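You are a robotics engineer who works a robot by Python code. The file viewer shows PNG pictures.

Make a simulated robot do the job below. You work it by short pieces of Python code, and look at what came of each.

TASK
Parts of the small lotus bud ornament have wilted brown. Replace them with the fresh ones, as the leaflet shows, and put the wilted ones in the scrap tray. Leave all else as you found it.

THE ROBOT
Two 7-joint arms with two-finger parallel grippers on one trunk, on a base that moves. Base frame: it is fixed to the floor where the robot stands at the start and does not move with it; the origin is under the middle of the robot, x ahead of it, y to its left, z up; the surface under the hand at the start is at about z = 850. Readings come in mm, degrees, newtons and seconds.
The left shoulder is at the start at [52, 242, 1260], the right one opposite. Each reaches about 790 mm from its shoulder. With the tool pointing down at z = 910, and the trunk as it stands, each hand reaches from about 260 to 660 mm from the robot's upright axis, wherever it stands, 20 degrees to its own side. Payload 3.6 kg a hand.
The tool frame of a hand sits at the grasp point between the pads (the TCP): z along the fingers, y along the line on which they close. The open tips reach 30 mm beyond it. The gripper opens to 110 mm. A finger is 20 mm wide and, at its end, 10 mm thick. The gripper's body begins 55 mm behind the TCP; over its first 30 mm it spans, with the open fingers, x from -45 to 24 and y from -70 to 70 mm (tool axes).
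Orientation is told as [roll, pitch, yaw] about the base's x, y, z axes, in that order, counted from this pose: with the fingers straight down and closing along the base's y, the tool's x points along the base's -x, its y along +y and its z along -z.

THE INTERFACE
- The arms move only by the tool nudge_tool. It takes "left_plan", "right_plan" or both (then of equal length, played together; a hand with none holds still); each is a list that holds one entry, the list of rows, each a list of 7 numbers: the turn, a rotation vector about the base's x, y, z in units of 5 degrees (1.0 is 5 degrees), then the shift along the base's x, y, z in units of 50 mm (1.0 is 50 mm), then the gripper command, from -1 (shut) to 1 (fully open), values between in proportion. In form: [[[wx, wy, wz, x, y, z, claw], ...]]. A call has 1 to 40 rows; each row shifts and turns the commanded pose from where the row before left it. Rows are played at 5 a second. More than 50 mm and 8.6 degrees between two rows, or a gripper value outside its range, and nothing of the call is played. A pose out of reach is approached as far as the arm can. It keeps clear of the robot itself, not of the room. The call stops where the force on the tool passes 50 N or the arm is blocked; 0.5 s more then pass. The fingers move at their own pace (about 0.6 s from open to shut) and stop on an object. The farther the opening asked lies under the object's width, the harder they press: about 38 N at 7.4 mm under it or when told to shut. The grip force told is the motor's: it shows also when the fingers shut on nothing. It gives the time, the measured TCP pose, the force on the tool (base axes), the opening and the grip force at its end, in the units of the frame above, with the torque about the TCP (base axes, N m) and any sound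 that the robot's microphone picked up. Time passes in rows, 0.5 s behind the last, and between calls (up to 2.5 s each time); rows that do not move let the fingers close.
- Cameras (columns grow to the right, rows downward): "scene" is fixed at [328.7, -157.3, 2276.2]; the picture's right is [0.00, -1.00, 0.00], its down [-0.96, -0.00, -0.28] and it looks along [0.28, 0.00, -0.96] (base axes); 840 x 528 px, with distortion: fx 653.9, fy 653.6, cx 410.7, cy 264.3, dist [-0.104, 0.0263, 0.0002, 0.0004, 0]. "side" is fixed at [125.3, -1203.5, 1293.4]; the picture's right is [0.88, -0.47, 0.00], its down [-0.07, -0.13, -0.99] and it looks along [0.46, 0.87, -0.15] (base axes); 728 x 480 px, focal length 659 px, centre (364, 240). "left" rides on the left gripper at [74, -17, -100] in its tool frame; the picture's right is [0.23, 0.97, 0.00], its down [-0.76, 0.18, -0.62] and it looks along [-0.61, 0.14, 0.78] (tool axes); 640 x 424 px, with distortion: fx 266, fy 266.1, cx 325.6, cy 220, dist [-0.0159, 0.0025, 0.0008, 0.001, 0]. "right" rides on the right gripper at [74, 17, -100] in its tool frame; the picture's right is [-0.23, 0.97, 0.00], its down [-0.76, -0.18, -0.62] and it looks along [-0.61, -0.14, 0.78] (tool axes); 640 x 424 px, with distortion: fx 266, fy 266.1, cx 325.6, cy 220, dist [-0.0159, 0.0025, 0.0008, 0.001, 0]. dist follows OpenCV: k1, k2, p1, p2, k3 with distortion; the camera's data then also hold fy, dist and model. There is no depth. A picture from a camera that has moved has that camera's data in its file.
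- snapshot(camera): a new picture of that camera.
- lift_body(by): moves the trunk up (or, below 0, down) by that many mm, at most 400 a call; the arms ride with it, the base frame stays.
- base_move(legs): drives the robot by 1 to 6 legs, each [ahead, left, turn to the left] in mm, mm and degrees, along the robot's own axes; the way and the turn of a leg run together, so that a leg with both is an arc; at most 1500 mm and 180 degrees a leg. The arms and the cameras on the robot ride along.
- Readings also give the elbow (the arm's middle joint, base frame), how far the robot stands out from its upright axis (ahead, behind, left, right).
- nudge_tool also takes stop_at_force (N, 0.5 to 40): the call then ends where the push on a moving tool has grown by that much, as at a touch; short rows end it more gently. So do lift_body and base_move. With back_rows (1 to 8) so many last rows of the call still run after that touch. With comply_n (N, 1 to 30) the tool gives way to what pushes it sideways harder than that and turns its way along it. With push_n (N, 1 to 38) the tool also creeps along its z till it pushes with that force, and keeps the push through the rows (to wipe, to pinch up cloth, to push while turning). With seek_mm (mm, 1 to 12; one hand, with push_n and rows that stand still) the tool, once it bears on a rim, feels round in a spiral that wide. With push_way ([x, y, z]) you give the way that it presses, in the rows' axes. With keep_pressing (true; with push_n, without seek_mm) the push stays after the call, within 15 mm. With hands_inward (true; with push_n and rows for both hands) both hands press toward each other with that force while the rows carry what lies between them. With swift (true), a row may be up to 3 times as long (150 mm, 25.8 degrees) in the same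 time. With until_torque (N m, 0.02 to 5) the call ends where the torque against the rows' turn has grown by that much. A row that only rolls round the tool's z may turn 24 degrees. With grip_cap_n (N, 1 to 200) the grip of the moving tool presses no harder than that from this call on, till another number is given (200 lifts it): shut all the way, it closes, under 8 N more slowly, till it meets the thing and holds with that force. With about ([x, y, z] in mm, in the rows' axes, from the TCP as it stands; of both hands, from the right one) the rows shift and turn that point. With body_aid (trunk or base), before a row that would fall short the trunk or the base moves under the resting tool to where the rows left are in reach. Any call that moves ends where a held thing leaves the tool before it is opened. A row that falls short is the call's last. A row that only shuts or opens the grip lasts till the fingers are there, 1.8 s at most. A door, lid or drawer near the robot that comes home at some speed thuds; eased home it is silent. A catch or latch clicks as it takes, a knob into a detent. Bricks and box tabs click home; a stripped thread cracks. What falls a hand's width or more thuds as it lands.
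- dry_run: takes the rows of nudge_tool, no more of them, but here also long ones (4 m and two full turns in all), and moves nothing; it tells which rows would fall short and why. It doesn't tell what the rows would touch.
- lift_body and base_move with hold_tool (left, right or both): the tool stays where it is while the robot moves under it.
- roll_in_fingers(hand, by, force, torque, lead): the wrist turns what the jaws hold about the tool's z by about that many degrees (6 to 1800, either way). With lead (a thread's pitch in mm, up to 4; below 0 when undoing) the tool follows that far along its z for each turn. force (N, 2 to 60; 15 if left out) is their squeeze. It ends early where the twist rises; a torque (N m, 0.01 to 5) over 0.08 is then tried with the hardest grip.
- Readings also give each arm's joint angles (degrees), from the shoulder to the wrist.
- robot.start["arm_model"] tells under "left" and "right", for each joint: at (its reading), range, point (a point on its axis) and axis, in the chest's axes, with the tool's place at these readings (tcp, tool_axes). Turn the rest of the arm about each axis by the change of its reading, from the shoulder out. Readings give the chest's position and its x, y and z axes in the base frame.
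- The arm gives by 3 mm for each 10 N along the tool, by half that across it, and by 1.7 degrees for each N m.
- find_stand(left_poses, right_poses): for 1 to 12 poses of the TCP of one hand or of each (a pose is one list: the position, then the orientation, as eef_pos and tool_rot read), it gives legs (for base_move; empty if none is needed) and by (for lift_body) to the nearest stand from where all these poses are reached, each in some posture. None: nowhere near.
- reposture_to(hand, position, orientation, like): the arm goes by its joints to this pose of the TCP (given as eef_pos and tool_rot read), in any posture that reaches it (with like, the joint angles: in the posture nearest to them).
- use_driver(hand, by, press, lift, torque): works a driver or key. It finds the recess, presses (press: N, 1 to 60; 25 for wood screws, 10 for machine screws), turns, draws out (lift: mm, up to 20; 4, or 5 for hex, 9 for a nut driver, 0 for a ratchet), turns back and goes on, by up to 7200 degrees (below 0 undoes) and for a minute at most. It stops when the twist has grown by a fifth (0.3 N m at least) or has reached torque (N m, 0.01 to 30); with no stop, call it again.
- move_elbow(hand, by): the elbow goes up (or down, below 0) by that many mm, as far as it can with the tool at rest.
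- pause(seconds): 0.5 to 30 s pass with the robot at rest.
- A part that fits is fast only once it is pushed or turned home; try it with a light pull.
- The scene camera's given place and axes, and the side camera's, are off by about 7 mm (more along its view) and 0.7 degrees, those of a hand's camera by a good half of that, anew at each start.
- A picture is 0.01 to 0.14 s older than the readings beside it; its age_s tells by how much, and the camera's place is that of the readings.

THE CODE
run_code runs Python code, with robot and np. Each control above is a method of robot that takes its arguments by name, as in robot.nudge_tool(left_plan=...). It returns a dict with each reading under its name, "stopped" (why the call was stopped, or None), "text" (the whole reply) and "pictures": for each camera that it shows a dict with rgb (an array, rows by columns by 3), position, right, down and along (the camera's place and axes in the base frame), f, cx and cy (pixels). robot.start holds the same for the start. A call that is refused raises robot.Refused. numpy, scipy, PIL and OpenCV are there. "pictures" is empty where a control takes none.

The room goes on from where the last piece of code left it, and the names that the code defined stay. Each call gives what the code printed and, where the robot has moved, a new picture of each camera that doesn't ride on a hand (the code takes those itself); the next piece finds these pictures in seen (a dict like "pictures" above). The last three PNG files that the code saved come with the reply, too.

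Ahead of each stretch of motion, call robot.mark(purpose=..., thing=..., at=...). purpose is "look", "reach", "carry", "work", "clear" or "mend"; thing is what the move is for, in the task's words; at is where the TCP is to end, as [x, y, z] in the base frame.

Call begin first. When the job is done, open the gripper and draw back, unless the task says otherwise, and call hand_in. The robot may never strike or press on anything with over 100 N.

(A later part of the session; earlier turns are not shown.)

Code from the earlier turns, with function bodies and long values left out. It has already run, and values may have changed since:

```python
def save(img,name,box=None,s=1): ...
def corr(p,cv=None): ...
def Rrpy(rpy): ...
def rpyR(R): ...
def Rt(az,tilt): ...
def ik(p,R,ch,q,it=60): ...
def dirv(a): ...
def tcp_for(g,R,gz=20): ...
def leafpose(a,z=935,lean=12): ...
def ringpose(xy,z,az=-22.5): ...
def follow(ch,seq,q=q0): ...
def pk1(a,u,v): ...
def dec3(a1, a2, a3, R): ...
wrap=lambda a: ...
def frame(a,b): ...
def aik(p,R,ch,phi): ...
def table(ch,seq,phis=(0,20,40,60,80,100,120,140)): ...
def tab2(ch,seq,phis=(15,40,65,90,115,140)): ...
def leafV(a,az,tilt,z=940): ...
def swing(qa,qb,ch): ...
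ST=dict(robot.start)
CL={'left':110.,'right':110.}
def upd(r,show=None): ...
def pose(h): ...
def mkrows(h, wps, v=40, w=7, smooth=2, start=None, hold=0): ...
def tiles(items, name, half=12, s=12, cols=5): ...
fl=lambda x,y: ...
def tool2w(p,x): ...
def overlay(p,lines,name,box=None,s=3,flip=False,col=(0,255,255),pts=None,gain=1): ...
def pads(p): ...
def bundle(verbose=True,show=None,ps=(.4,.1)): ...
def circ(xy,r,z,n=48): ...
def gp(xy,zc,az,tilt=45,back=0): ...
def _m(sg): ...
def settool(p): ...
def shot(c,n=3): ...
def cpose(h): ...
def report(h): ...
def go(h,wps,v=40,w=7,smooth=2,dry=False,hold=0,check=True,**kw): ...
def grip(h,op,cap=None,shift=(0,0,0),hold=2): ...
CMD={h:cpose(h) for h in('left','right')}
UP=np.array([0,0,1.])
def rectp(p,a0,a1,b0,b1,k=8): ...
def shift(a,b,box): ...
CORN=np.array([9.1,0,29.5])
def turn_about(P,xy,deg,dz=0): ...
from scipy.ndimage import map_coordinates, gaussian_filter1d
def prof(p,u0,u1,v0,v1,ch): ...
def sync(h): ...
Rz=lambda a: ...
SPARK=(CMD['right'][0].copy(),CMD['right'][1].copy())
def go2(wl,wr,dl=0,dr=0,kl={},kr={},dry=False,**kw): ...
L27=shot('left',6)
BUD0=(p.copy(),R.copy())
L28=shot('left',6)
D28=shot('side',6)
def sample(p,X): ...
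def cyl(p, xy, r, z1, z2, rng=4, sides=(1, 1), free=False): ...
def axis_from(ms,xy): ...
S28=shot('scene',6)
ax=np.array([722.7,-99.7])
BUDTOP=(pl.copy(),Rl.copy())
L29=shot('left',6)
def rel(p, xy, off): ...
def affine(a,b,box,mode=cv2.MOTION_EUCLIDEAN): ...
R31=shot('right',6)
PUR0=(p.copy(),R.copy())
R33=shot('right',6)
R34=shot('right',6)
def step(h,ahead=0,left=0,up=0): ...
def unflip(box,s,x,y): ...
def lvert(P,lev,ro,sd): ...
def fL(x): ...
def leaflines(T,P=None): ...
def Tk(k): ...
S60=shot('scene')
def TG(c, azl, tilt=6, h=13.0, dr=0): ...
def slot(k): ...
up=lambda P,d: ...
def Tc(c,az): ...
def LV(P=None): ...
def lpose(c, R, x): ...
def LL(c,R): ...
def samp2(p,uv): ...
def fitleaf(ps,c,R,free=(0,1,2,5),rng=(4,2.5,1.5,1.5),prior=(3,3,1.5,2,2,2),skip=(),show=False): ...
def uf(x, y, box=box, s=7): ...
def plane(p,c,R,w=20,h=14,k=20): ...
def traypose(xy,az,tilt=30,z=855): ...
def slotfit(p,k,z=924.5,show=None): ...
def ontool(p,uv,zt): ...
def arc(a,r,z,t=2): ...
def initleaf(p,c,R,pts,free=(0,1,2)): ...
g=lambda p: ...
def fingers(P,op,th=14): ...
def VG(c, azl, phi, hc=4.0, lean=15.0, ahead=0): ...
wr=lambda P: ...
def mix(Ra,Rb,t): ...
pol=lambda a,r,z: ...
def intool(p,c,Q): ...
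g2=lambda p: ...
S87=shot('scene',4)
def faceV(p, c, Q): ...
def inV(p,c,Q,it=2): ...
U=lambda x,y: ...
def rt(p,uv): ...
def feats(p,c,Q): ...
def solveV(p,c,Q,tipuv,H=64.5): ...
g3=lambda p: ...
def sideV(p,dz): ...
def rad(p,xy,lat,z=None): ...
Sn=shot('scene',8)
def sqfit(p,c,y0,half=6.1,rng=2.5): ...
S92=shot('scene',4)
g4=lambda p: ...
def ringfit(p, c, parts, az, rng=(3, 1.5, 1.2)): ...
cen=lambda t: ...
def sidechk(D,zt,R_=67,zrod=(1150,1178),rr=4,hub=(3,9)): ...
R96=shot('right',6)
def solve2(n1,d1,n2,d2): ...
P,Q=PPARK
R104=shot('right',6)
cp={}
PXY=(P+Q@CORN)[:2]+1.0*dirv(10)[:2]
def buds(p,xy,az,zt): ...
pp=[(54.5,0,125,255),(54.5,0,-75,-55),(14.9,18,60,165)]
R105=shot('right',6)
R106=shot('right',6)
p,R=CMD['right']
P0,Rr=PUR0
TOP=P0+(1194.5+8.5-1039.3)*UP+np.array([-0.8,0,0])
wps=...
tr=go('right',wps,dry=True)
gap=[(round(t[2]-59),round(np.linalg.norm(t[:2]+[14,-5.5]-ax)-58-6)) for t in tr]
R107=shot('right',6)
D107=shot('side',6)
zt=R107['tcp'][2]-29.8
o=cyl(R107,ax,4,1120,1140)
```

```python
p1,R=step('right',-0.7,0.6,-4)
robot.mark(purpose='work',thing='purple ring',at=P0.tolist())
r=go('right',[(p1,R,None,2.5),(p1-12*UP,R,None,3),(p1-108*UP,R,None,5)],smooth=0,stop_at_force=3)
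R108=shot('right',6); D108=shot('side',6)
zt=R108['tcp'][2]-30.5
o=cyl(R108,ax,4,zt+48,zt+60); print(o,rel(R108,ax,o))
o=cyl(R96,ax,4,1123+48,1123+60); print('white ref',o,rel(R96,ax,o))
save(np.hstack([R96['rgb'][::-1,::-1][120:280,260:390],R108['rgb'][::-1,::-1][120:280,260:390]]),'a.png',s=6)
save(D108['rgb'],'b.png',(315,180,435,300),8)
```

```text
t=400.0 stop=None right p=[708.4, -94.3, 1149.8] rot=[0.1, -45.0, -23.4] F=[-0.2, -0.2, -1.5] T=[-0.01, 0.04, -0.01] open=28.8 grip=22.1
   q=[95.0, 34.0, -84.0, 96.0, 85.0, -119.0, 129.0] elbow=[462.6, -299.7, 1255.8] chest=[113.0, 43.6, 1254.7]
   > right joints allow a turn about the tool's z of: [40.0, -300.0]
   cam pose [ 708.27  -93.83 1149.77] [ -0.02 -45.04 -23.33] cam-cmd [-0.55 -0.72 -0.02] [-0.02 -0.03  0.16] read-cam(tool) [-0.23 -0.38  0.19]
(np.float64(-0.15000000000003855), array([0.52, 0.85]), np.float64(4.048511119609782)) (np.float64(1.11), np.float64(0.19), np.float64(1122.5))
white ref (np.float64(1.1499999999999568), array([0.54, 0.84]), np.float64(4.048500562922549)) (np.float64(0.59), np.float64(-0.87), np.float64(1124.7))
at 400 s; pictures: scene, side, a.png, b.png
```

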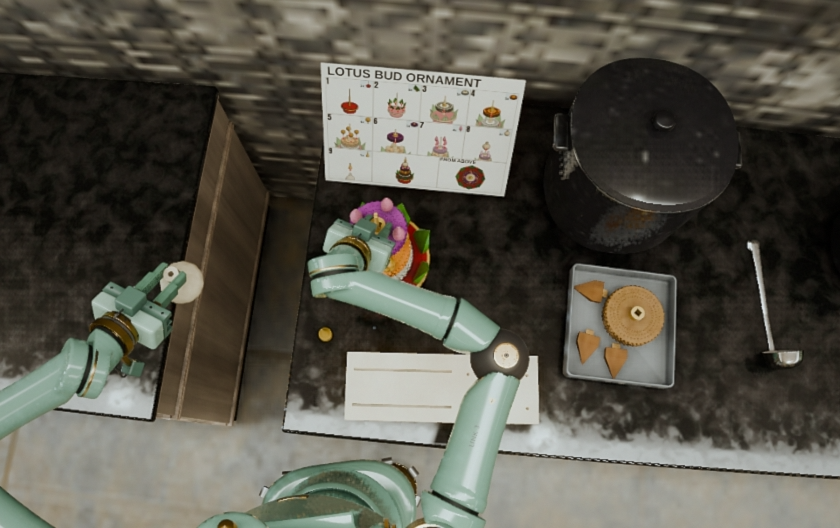

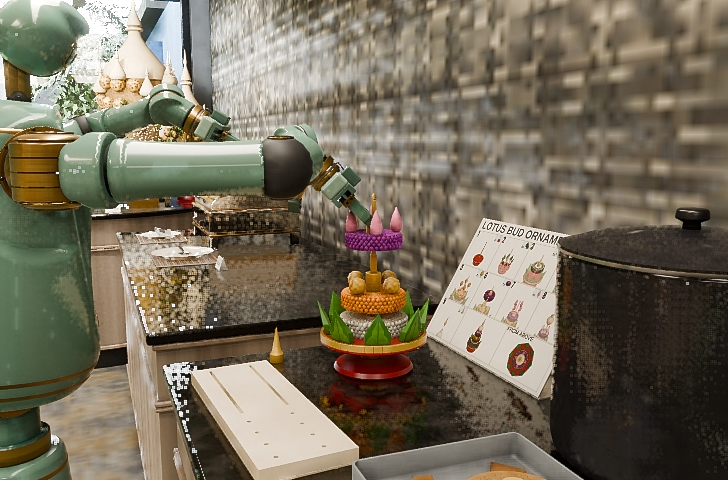

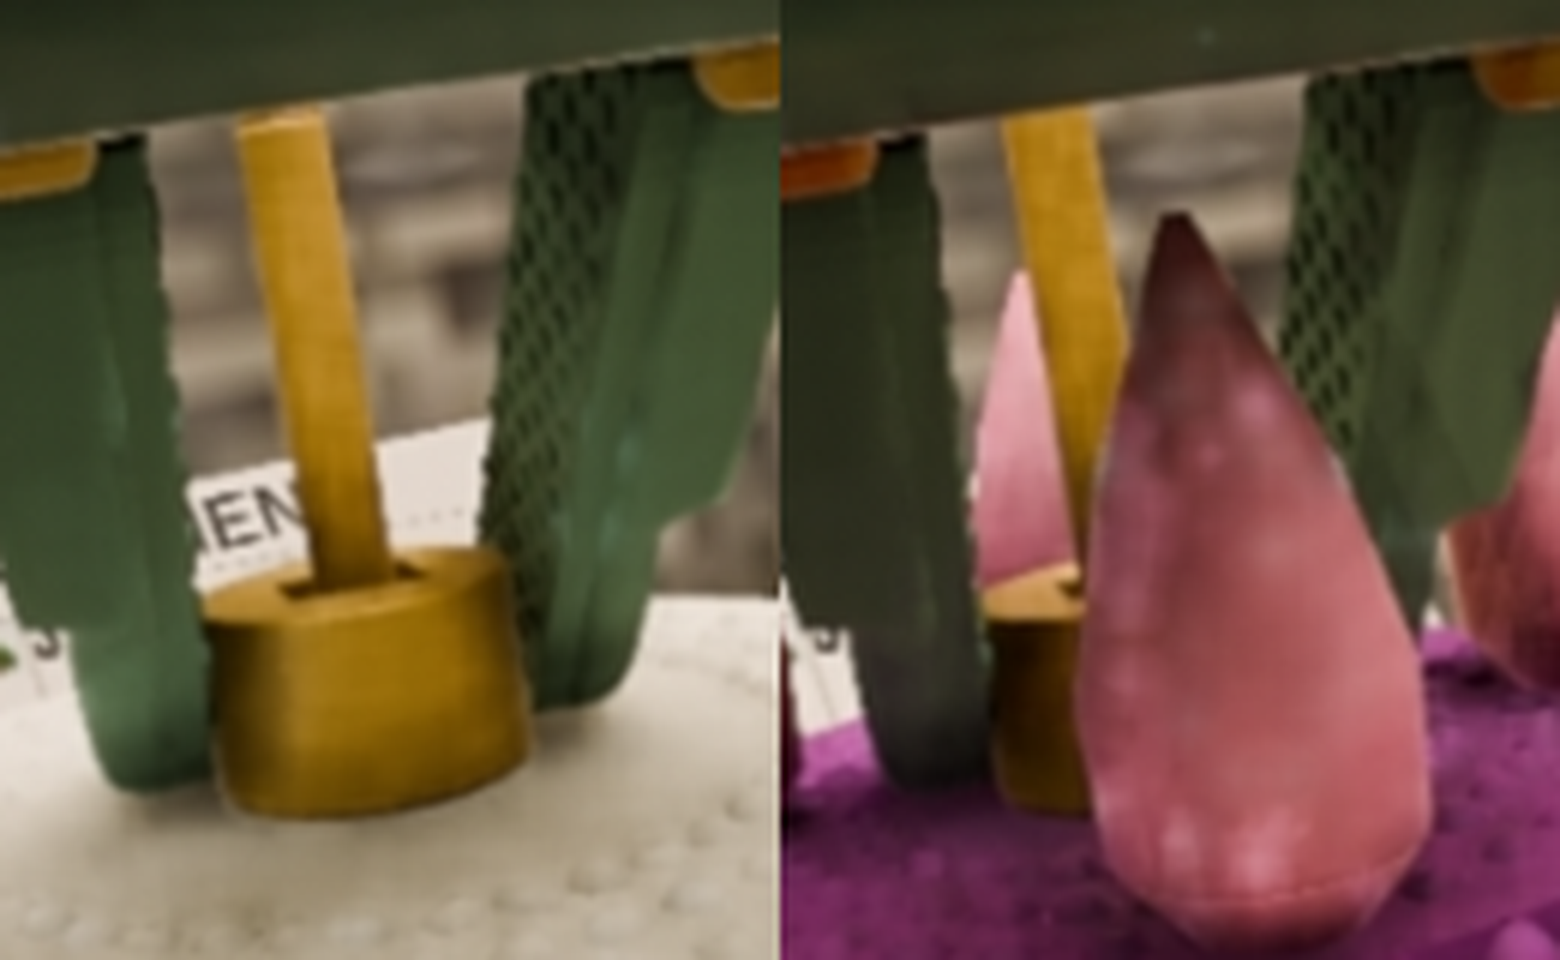

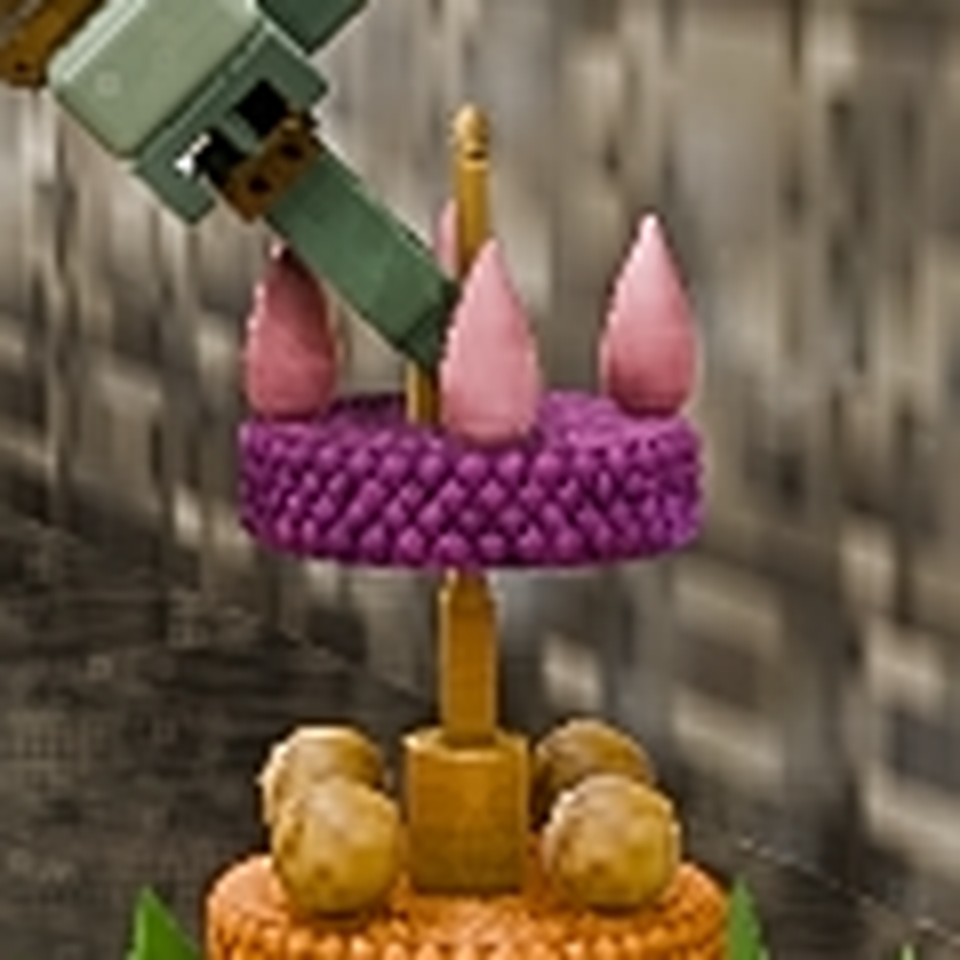

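```python
p,R=step('right',-0.1,0.9,-4)
end=np.r_[p[:2],1094.5]
r=go('right',[(p,R,None,2.5),(p-16*UP,R,None,3.2),(end+12*UP,R,None,5),(end,R,None,3)],smooth=0,stop_at_force=5)
R109=shot('right',6); D109=shot('side',6)
save(np.hstack([R31['rgb'][::-1,::-1][130:424,130:530],R109['rgb'][::-1,::-1][130:424,130:530]]),'a.png',s=2.2)
save(D109['rgb'],'b.png',(305,190,445,370),5.5)
print(PUR0[0],R31['tcp'])
```

```text
t=404.0 stop=stopped in row 16 (right hand): the force on the tool changed by as much as was asked; the commanded pose now lies on the row's line, as far along as the tool got right p=[708.5, -91.9, 1097.3] rot=[-0.2, -44.9, -23.1] F=[-1.4, -0.6, -1.1] T=[-0.07, 0.07, -0.02] open=28.8 grip=22.1
   q=[90.0, 34.0, -86.0, 96.0, 78.0, -114.0, 129.0] elbow=[458.0, -297.2, 1228.1] chest=[112.7, 43.5, 1254.6]
   > right joints allow a turn about the tool's z of: [40.0, -300.0]
   > stopped in row 16 (right hand): the force on the tool changed by as much as was asked; the commanded pose now lies on the row's line, as far along as the tool got
   cam pose [ 708.72  -93.66 1099.  ] [ -0.17 -45.08 -23.27] cam-cmd [0. 0. 0.] [0. 0. 0.] read-cam(tool) [1.84 1.54 0.56]
[ 710.03  -93.95 1098.09] [ 708.07  -92.85 1098.61]
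at 404 s; pictures: scene, side, a.png, b.png
```

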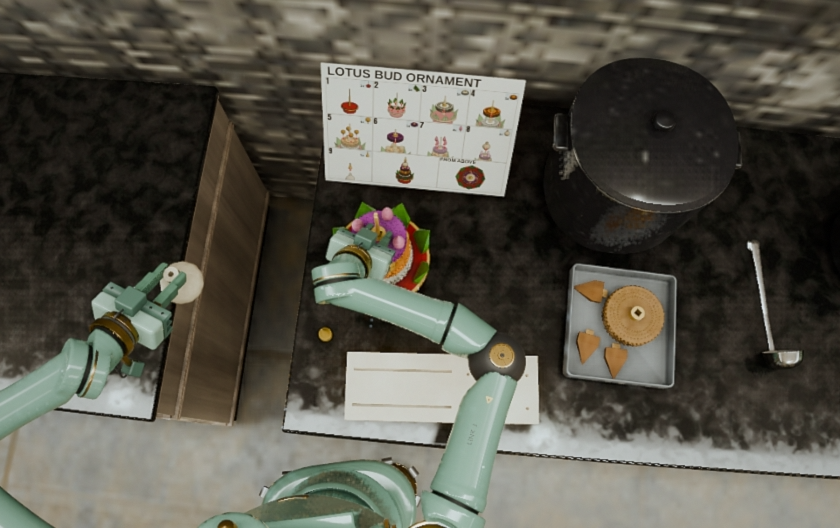

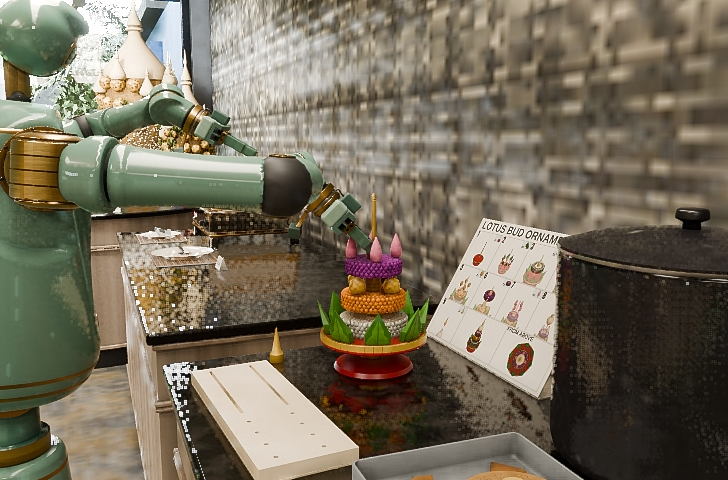

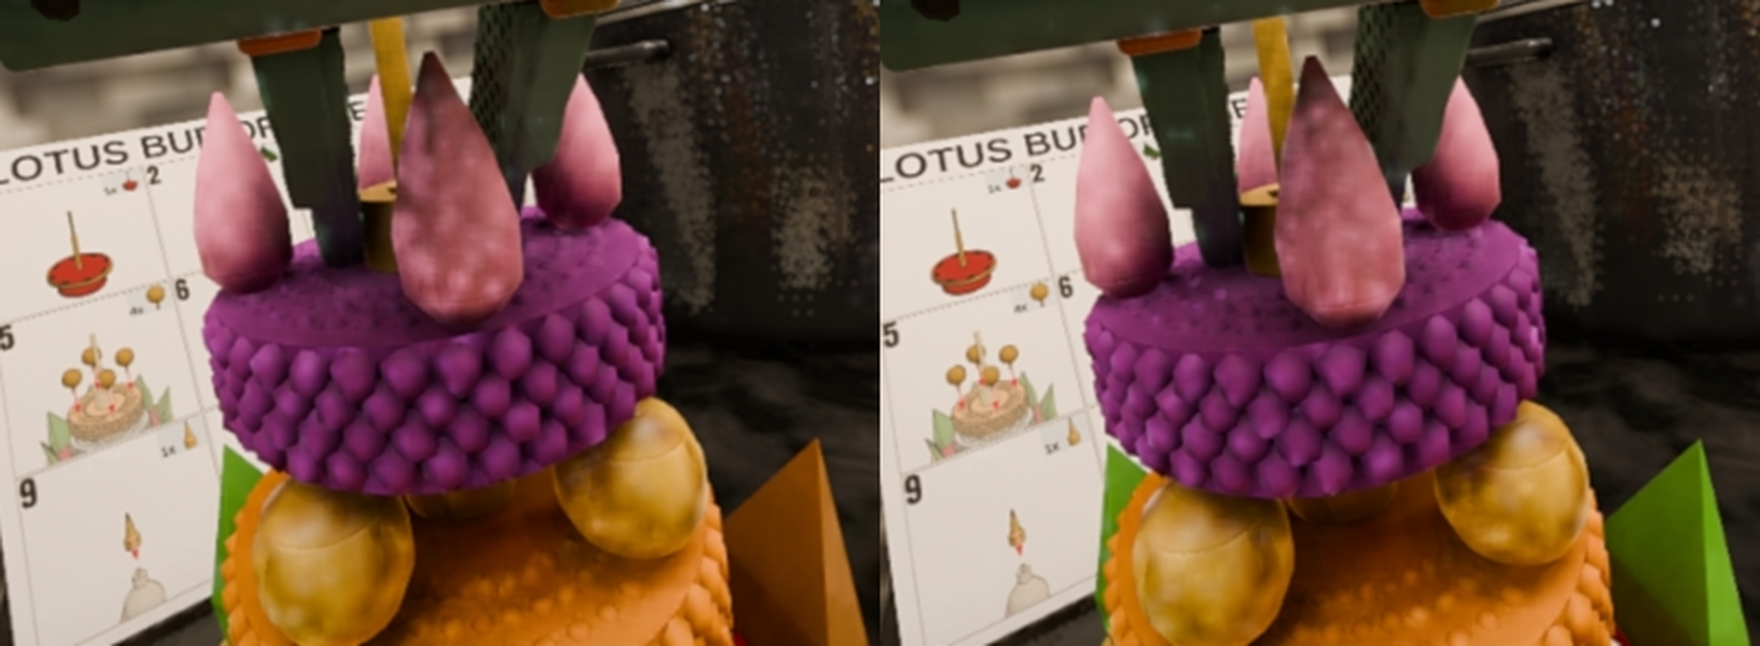

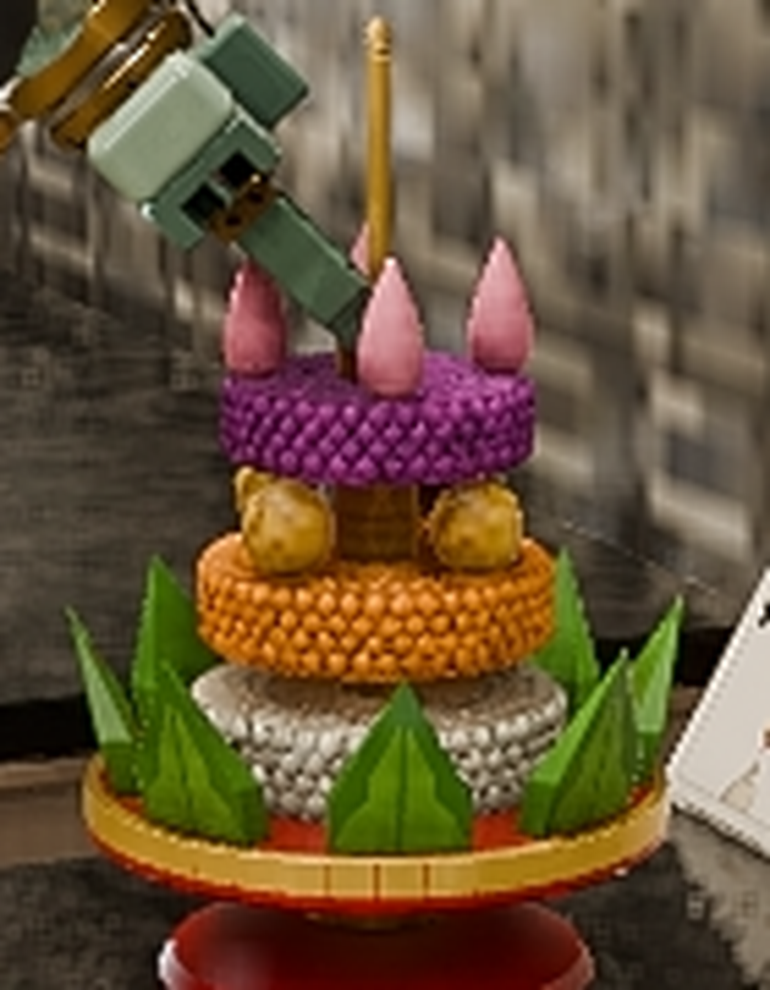

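```python
sync('right'); p,R=CMD['right']
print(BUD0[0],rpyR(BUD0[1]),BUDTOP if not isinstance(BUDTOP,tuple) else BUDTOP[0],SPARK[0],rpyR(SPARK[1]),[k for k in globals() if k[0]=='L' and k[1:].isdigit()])
WAIT=(np.array([520,-240,1010.]),Rt(15,8))
wr_=[(p+25*UP,R,34,12),(p+52*UP-4*dirv(-23.5),R,35,18),(p+62*UP-70*dirv(-23.5),R,38,35),(np.array([585,-150,1120]),Rt(-10,35),42,40),(*WAIT,44,35)]
BT=(BUD0[0]+116*UP,BUD0[1]); pl,Rl=CMD['left']
wl_=[(np.array([680,40,1312]),Rt(-28,60),None,40),(BT[0]+np.array([-2,22,16]),BT[1],None,30),(BT[0]+10*UP,BT[1],None,16),(*BT,None,8)]
CL['right']=34; go2(wl_,wr_,dl=7,dry=True); 
a,_,ta=mkrows('left',wl_,start=CMD['left']); b,_,tb=mkrows('right',wr_,start=CMD['right']); CL['right']=0
for i in range(len(a)+7): print(i,np.round(ta[max(0,i-7)]) if i>=7 else '-',np.round(tb[min(i,len(tb)-1)]))
```

```text
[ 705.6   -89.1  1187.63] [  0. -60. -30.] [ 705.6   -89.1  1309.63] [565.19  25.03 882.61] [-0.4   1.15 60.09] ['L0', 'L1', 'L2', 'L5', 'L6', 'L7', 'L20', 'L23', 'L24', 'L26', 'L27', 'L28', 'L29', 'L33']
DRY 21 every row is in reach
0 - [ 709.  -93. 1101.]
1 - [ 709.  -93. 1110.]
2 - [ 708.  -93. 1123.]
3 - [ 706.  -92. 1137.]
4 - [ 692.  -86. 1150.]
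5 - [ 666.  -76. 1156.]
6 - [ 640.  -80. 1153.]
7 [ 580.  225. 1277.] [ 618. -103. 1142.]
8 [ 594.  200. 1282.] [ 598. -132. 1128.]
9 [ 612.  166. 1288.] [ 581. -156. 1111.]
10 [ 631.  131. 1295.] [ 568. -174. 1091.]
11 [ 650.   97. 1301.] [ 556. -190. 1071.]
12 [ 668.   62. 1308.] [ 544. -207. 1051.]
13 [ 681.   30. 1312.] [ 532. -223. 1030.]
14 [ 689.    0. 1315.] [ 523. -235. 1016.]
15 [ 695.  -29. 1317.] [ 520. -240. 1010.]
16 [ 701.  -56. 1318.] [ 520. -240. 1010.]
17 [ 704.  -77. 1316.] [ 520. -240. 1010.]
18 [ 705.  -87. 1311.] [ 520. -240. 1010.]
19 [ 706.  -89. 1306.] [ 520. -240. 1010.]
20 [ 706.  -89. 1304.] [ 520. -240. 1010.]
at 404 s; pictures: scene, side
```

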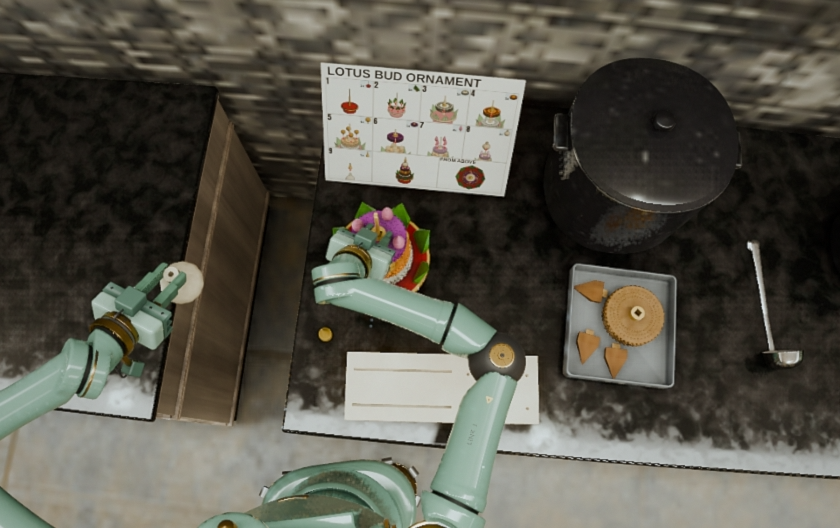

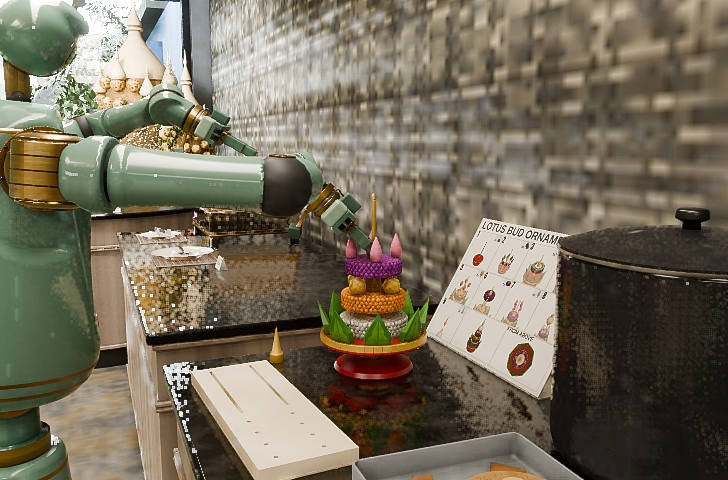

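```python
robot.mark(purpose='clear',thing='purple ring',at=WAIT[0].tolist())
grip('right',34,hold=0)
robot.mark(purpose='carry',thing='lotus bud',at=BUD0[0].tolist())
r=go2(wl_,wr_,dl=7)
L110=shot('left',6); D110=shot('side',6); S110=shot('scene',4)
zb=L110['tcp'][2]-1189.1+1086.5; print(zb)
for nm,p_ in (('L',L110),('D',D110)):
    print(nm,'rod',cyl(p_,ax,4,1125,1150),'\n  neck',cyl(p_,ax,12.7,zb+79,zb+84),'\n  belly',cyl(p_,ax,32,zb+32,zb+40,rng=6))
save(L110['rgb'][::-1,::-1],'a.png',s=2)
save(D110['rgb'],'b.png',(315,120,435,240),8)
```

```text
t=404.9 stop=None right p=[709.7, -92.1, 1098.0] rot=[-0.2, -45.0, -23.2] F=[-0.5, -0.3, -1.0] T=[0.0, 0.01, 0.03] open=33.5 grip=0.0
   q=[90.0, 33.0, -86.0, 95.0, 78.0, -114.0, 129.0] elbow=[459.4, -298.9, 1231.0] chest=[112.9, 43.7, 1254.7]
   > right joints allow a turn about the tool's z of: [40.0, -300.0]
   cam pose [ 710.21  -92.04 1097.19] [ -0.16 -45.03 -23.26] cam-cmd [ 1.6   0.74 -0.96] [-0.   -0.04 -0.06] read-cam(tool) [-0.25 -0.26 -0.89]
t=409.5 stop=None left p=[703.7, -89.3, 1305.6] rot=[0.1, -59.9, -29.7] F=[-0.3, 0.1, -1.7] T=[0.01, 0.05, 0.03] open=24.4 grip=18.3
   q=[112.0, -15.0, -85.0, 51.0, -127.0, 58.0, -156.0] elbow=[390.8, 218.9, 1339.3] chest=[112.9, 43.3, 1254.7]
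   > left joints allow a turn about the tool's z of: [20.0, -340.0]
   > right joints allow a turn about the tool's z of: [100.0, -240.0]
t=409.5 stop=None right p=[519.6, -240.8, 1010.6] rot=[0.0, -8.3, 14.8] F=[0.1, 0.4, -0.6] T=[-0.01, 0.01, 0.03] open=43.7 grip=0.0
   q=[75.0, 75.0, -79.0, 124.0, 105.0, -96.0, 71.0] elbow=[305.9, -471.9, 1225.6] chest=[112.9, 43.3, 1254.7]
   > left joints allow a turn about the tool's z of: [20.0, -340.0]
   > right joints allow a turn about the tool's z of: [100.0, -240.0]
   cam pose [ 703.77  -90.08 1305.64] [ -0.08 -60.01 -29.56] cam-cmd [-1.82 -0.98  2.  ] [-0.04  0.01  0.37] read-cam(tool) [ 0.25  0.64 -0.37]
   cam pose [ 518.97 -239.68 1009.78] [ 0.01 -8.23 14.69] cam-cmd [-1.03  0.32 -0.22] [ 0.07 -0.22 -0.31] read-cam(tool) [-0.44 -1.24 -0.76]
1203.0356035050697
L rod (np.float64(-3.400000000000027), array([0.39, 0.92]), np.float64(3.1987023634665017)) 
  neck (np.float64(-1.099999999999735), array([0.39, 0.92]), np.float64(13.046350709215558)) 
  belly (np.float64(4.950000000000649), array([0.39, 0.92]), np.float64(32.473124013528235))
D rod (np.float64(1.0499999999999572), array([-0.88,  0.48]), np.float64(3.0499845811377098)) 
  neck (np.float64(2.4000000000003148), array([-0.88,  0.48]), np.float64(12.399368066173647)) 
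  belly (np.float64(6.100000000000669), array([-0.88,  0.48]), np.float64(31.48980676132315))
at 409 s; pictures: scene, side, a.png, b.png
```

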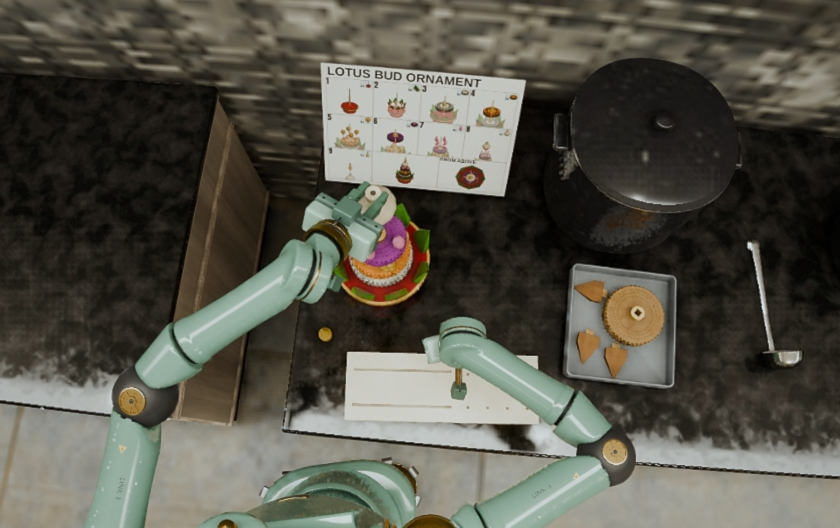

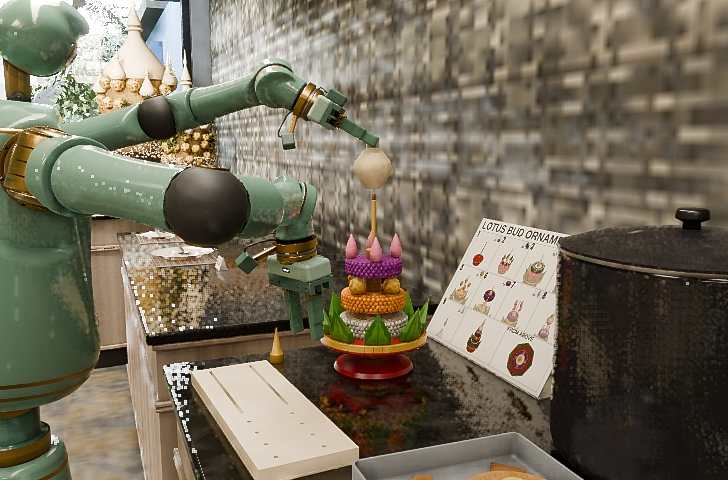

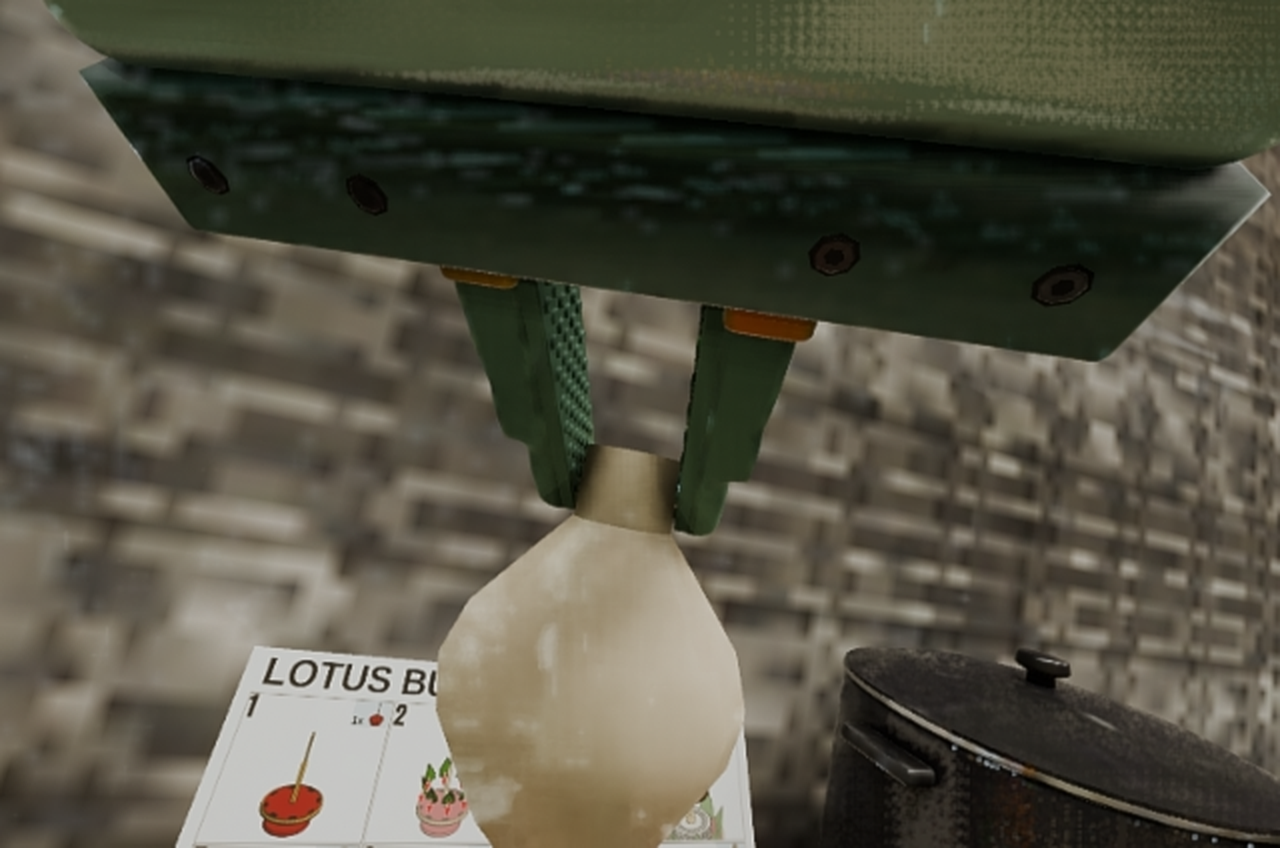

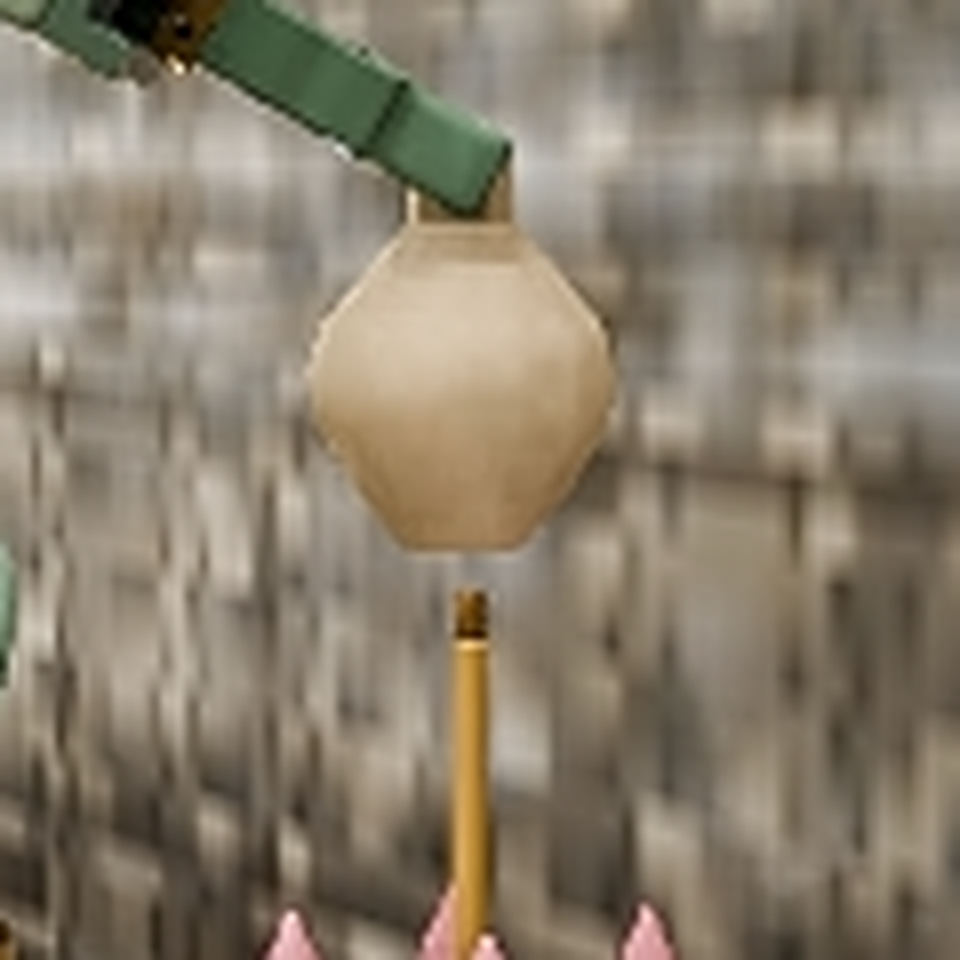

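```python
zt=zb+94
ims=[plane(S110,np.r_[ax,zt],Rz(180),w=20,h=20,k=12),plane(S92,np.r_[ax,1191],Rz(180),w=20,h=20,k=12),plane(S92,np.r_[ax,973.7],Rz(180),w=20,h=20,k=12)]
Sx=shot('scene',6)
for im in ims:
    im[239:241,:]=(0,255,255); im[:,239:241]=(0,255,255)
save(np.hstack(ims),'a.png')
print('rod in scene',cyl(S92,ax,4,1130,1180),cyl(S92,ax,6.5,960,1060))
for k in ('L26','L27','L28','L29','L33'): print(k,globals()[k]['tcp'],rpyR(globals()[k]['R']),globals()[k]['open'])
Rw=shot('right',4); save(Rw['rgb'][::-1,::-1],'b.png',s=1.5)
# centre of the dark hole
I=plane(Sx,np.r_[ax,zt],Rz(180),w=10,h=10,k=20).sum(-1); a,b=np.meshgrid(np.linspace(-10,10,400),np.linspace(-10,10,400))
m=np.hypot(a-0,b-2)<8; W=np.clip(np.percentile(I[m],70)-I,0,None)*m; W=np.minimum(W,np.percentile(W[m],85)); print('hole x,y',-(W*b).sum()/W.sum(),-(W*a).sum()/W.sum())
```

```text
rod in scene (np.float64(0.6999999999999584), array([-0.14,  0.99]), np.float64(3.899806907145396)) (np.float64(1.3499999999999472), array([-0.14,  0.99]), np.float64(7.948960575149117))
L26 [ 705.1   -90.29 1187.39] [ -0.54 -59.97 -29.54] 45.0
L27 [ 706.45  -90.43 1189.03] [ -0.48 -59.89 -29.55] 24.4
L28 [ 705.92  -90.54 1312.  ] [  0.02 -60.03 -30.07] 24.4
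L29 [ 574.66  233.15 1276.21] [ -0.18 -60.   -24.69] 24.4
L33 [ 574.37  233.57 1276.32] [ -0.2  -60.01 -24.67] 24.4
hole x,y -2.289448032328809 0.009864904852009979
at 409 s; pictures: a.png, b.png
```

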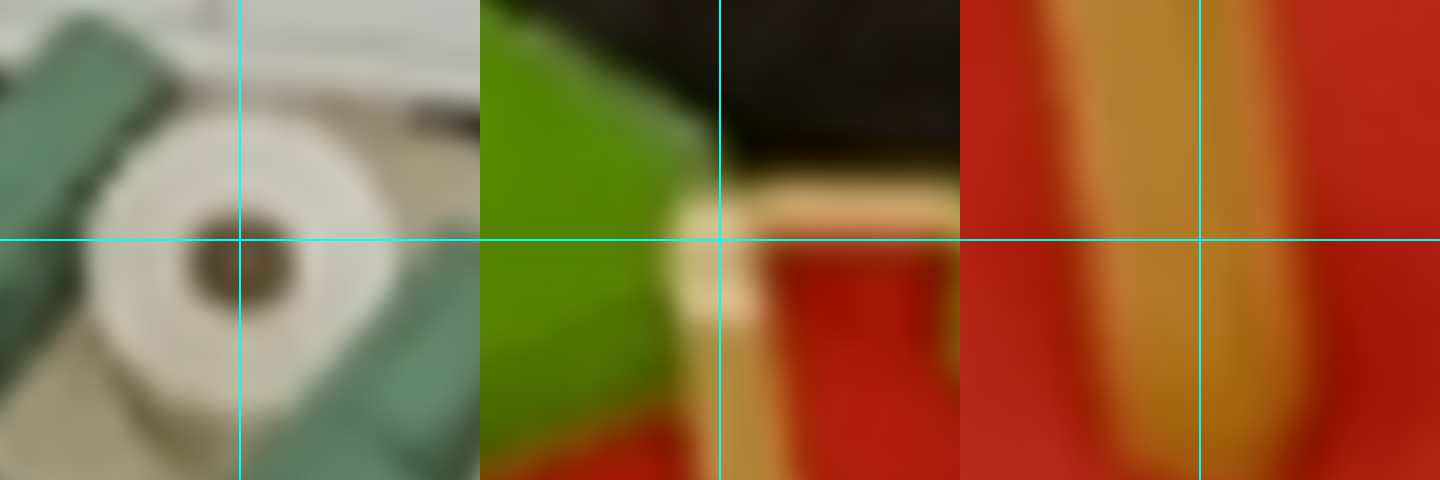

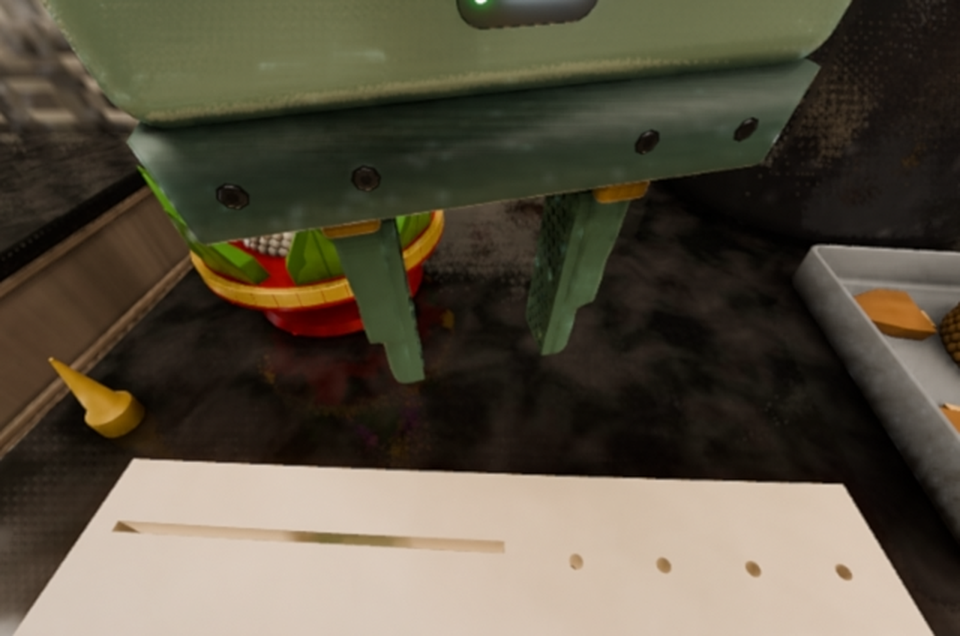

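```python
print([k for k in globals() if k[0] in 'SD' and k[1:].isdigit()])
for z in ((1090,1120),(1120,1150),(1150,1180)): print(z,[round(cyl(p_,ax,4,*z)[0],2) for p_ in (S92,S60,S87,Sn)])
def axisL(p,zb):
    # bud's sideways place at several heights, from the left hand's camera
    out=[]
    for h,r_ in ((84,12.7),(68,20),(55,32),(42,37),(28,31)):
        q=corr(p); xy=(p['tcp']+p['R']@np.array([0,0,0]))[:2]+19.8*dirv(rpyR(p['R'])[2])[:2]
        d=np.r_[xy-q['position'][:2],0]; d/=np.linalg.norm(d); n=np.array([-d[1],d[0],0]); s=np.arange(-48,48,0.1)
        I=sample(p,np.r_[xy,0]+s[None,:,None]*n+(zb+h+np.linspace(-2,2,9))[:,None,None]*UP).mean(0)
        G=np.linalg.norm(gaussian_filter1d(I,4,axis=0,order=1),axis=1); e=[s[m][G[m].argmax()] for m in (abs(s+r_)<7,abs(s-r_)<7)]
        out.append((h,round((e[0]+e[1])/2,2),round((e[1]-e[0])/2,1)))
    print(out)
for p_ in (L27,L28,L29,L110): axisL(p_,p_['tcp'][2]-102.6)
print(affine(L27,L110,(250,20,420,160)),affine(L28,L110,(270,20,400,160)))
save(np.hstack([L28['rgb'][::-1,::-1][200:424,100:480],L110['rgb'][::-1,::-1][200:424,100:480]]),'a.png',s=2.3)
```

```text
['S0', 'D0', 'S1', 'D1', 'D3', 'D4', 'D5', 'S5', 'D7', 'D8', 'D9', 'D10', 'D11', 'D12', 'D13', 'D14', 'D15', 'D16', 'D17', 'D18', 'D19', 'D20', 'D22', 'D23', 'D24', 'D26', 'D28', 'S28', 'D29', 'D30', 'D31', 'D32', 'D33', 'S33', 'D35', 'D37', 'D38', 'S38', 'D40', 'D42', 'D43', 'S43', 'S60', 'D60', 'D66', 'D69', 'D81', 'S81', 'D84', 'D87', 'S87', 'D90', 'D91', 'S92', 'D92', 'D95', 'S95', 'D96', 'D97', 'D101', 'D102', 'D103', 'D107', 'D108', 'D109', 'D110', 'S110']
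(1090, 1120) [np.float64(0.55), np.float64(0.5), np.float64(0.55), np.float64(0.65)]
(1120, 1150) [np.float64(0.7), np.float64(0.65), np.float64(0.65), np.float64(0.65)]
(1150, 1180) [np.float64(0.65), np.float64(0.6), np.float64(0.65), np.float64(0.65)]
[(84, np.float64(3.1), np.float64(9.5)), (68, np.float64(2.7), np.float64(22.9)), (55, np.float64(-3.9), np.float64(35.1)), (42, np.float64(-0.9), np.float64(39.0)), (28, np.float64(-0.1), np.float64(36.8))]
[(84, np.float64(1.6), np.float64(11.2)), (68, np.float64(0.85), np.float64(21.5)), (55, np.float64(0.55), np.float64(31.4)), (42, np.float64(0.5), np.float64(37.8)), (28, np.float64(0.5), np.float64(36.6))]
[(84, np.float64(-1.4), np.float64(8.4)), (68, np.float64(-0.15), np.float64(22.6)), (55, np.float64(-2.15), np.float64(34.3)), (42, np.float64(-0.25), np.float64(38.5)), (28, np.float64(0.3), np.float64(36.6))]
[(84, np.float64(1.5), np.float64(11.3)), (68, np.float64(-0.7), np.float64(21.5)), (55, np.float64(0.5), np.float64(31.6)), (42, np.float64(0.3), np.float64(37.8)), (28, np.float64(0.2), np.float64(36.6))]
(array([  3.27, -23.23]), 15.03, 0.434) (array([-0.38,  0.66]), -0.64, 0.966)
at 409 s; pictures: a.png
```

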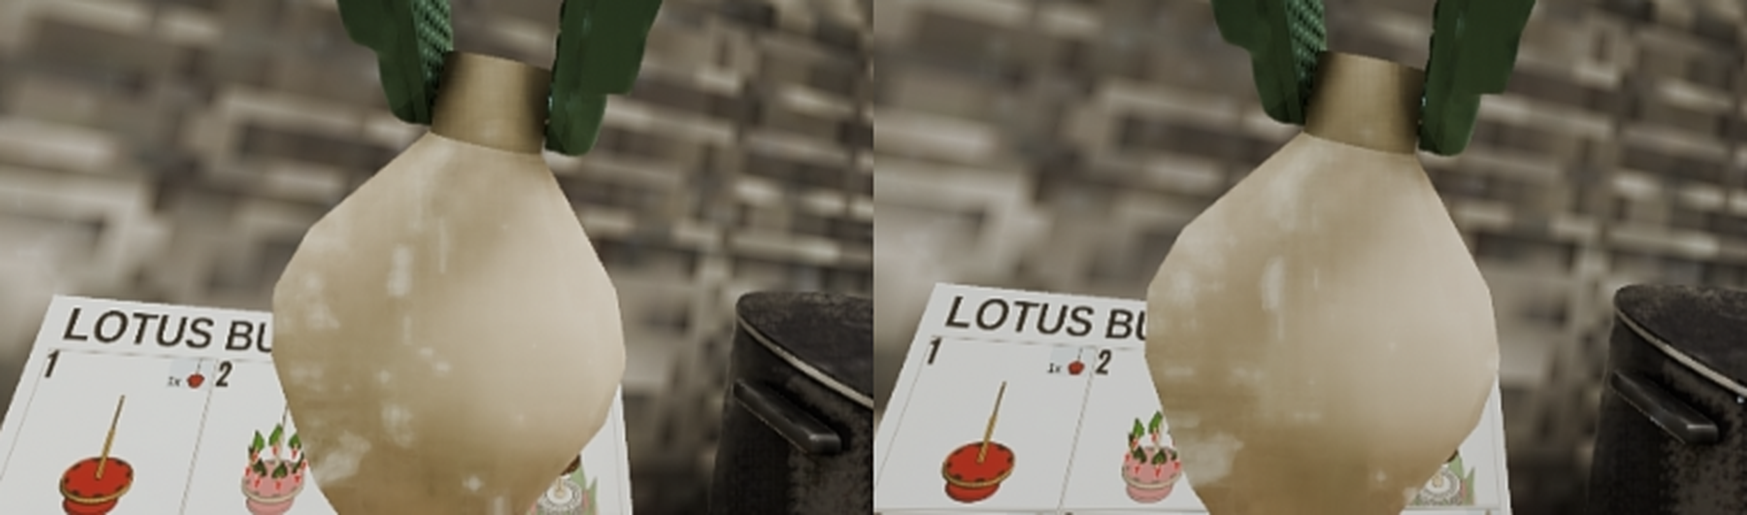

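```python
def hole(p,zt):
    I=plane(p,np.r_[ax,zt],Rz(180),w=10,h=10,k=20).sum(-1); a,b=np.meshgrid(np.linspace(-10,10,400),np.linspace(-10,10,400)); c=np.zeros(2)
    for _ in range(4):
        m=np.hypot(a-c[0],b-c[1])<7; W=np.clip((np.percentile(I[m],85)-I)/(np.percentile(I[m],85)-np.percentile(I[m],15)),0,1)*m; c=np.array([(W*a).sum(),(W*b).sum()])/W.sum()
    return -c[::-1]
print('S28',hole(S28,1311.5-1189.1+1180.5),'now',hole(Sx,1305.6-1189.1+1180.5))
for D_,z0 in ((D28,1311.5-102.6),(D110,1203.0)):
    print([round(cyl(D_,ax,r_,z0+h-2,z0+h+2,rng=5)[0],2) for h,r_ in ((82,12.7),(42,37.5),(4,16.5))])
save(np.hstack([D28['rgb'][130:210,345:402],D110['rgb'][130:210,345:402]]),'a.png',s=13)
```

```text
S28 [-0.97  0.37] now [-2.23 -0.01]
[np.float64(0.4), np.float64(1.0), np.float64(-0.35)]
[np.float64(2.4), np.float64(2.7), np.float64(2.15)]
at 409 s; pictures: a.png
```

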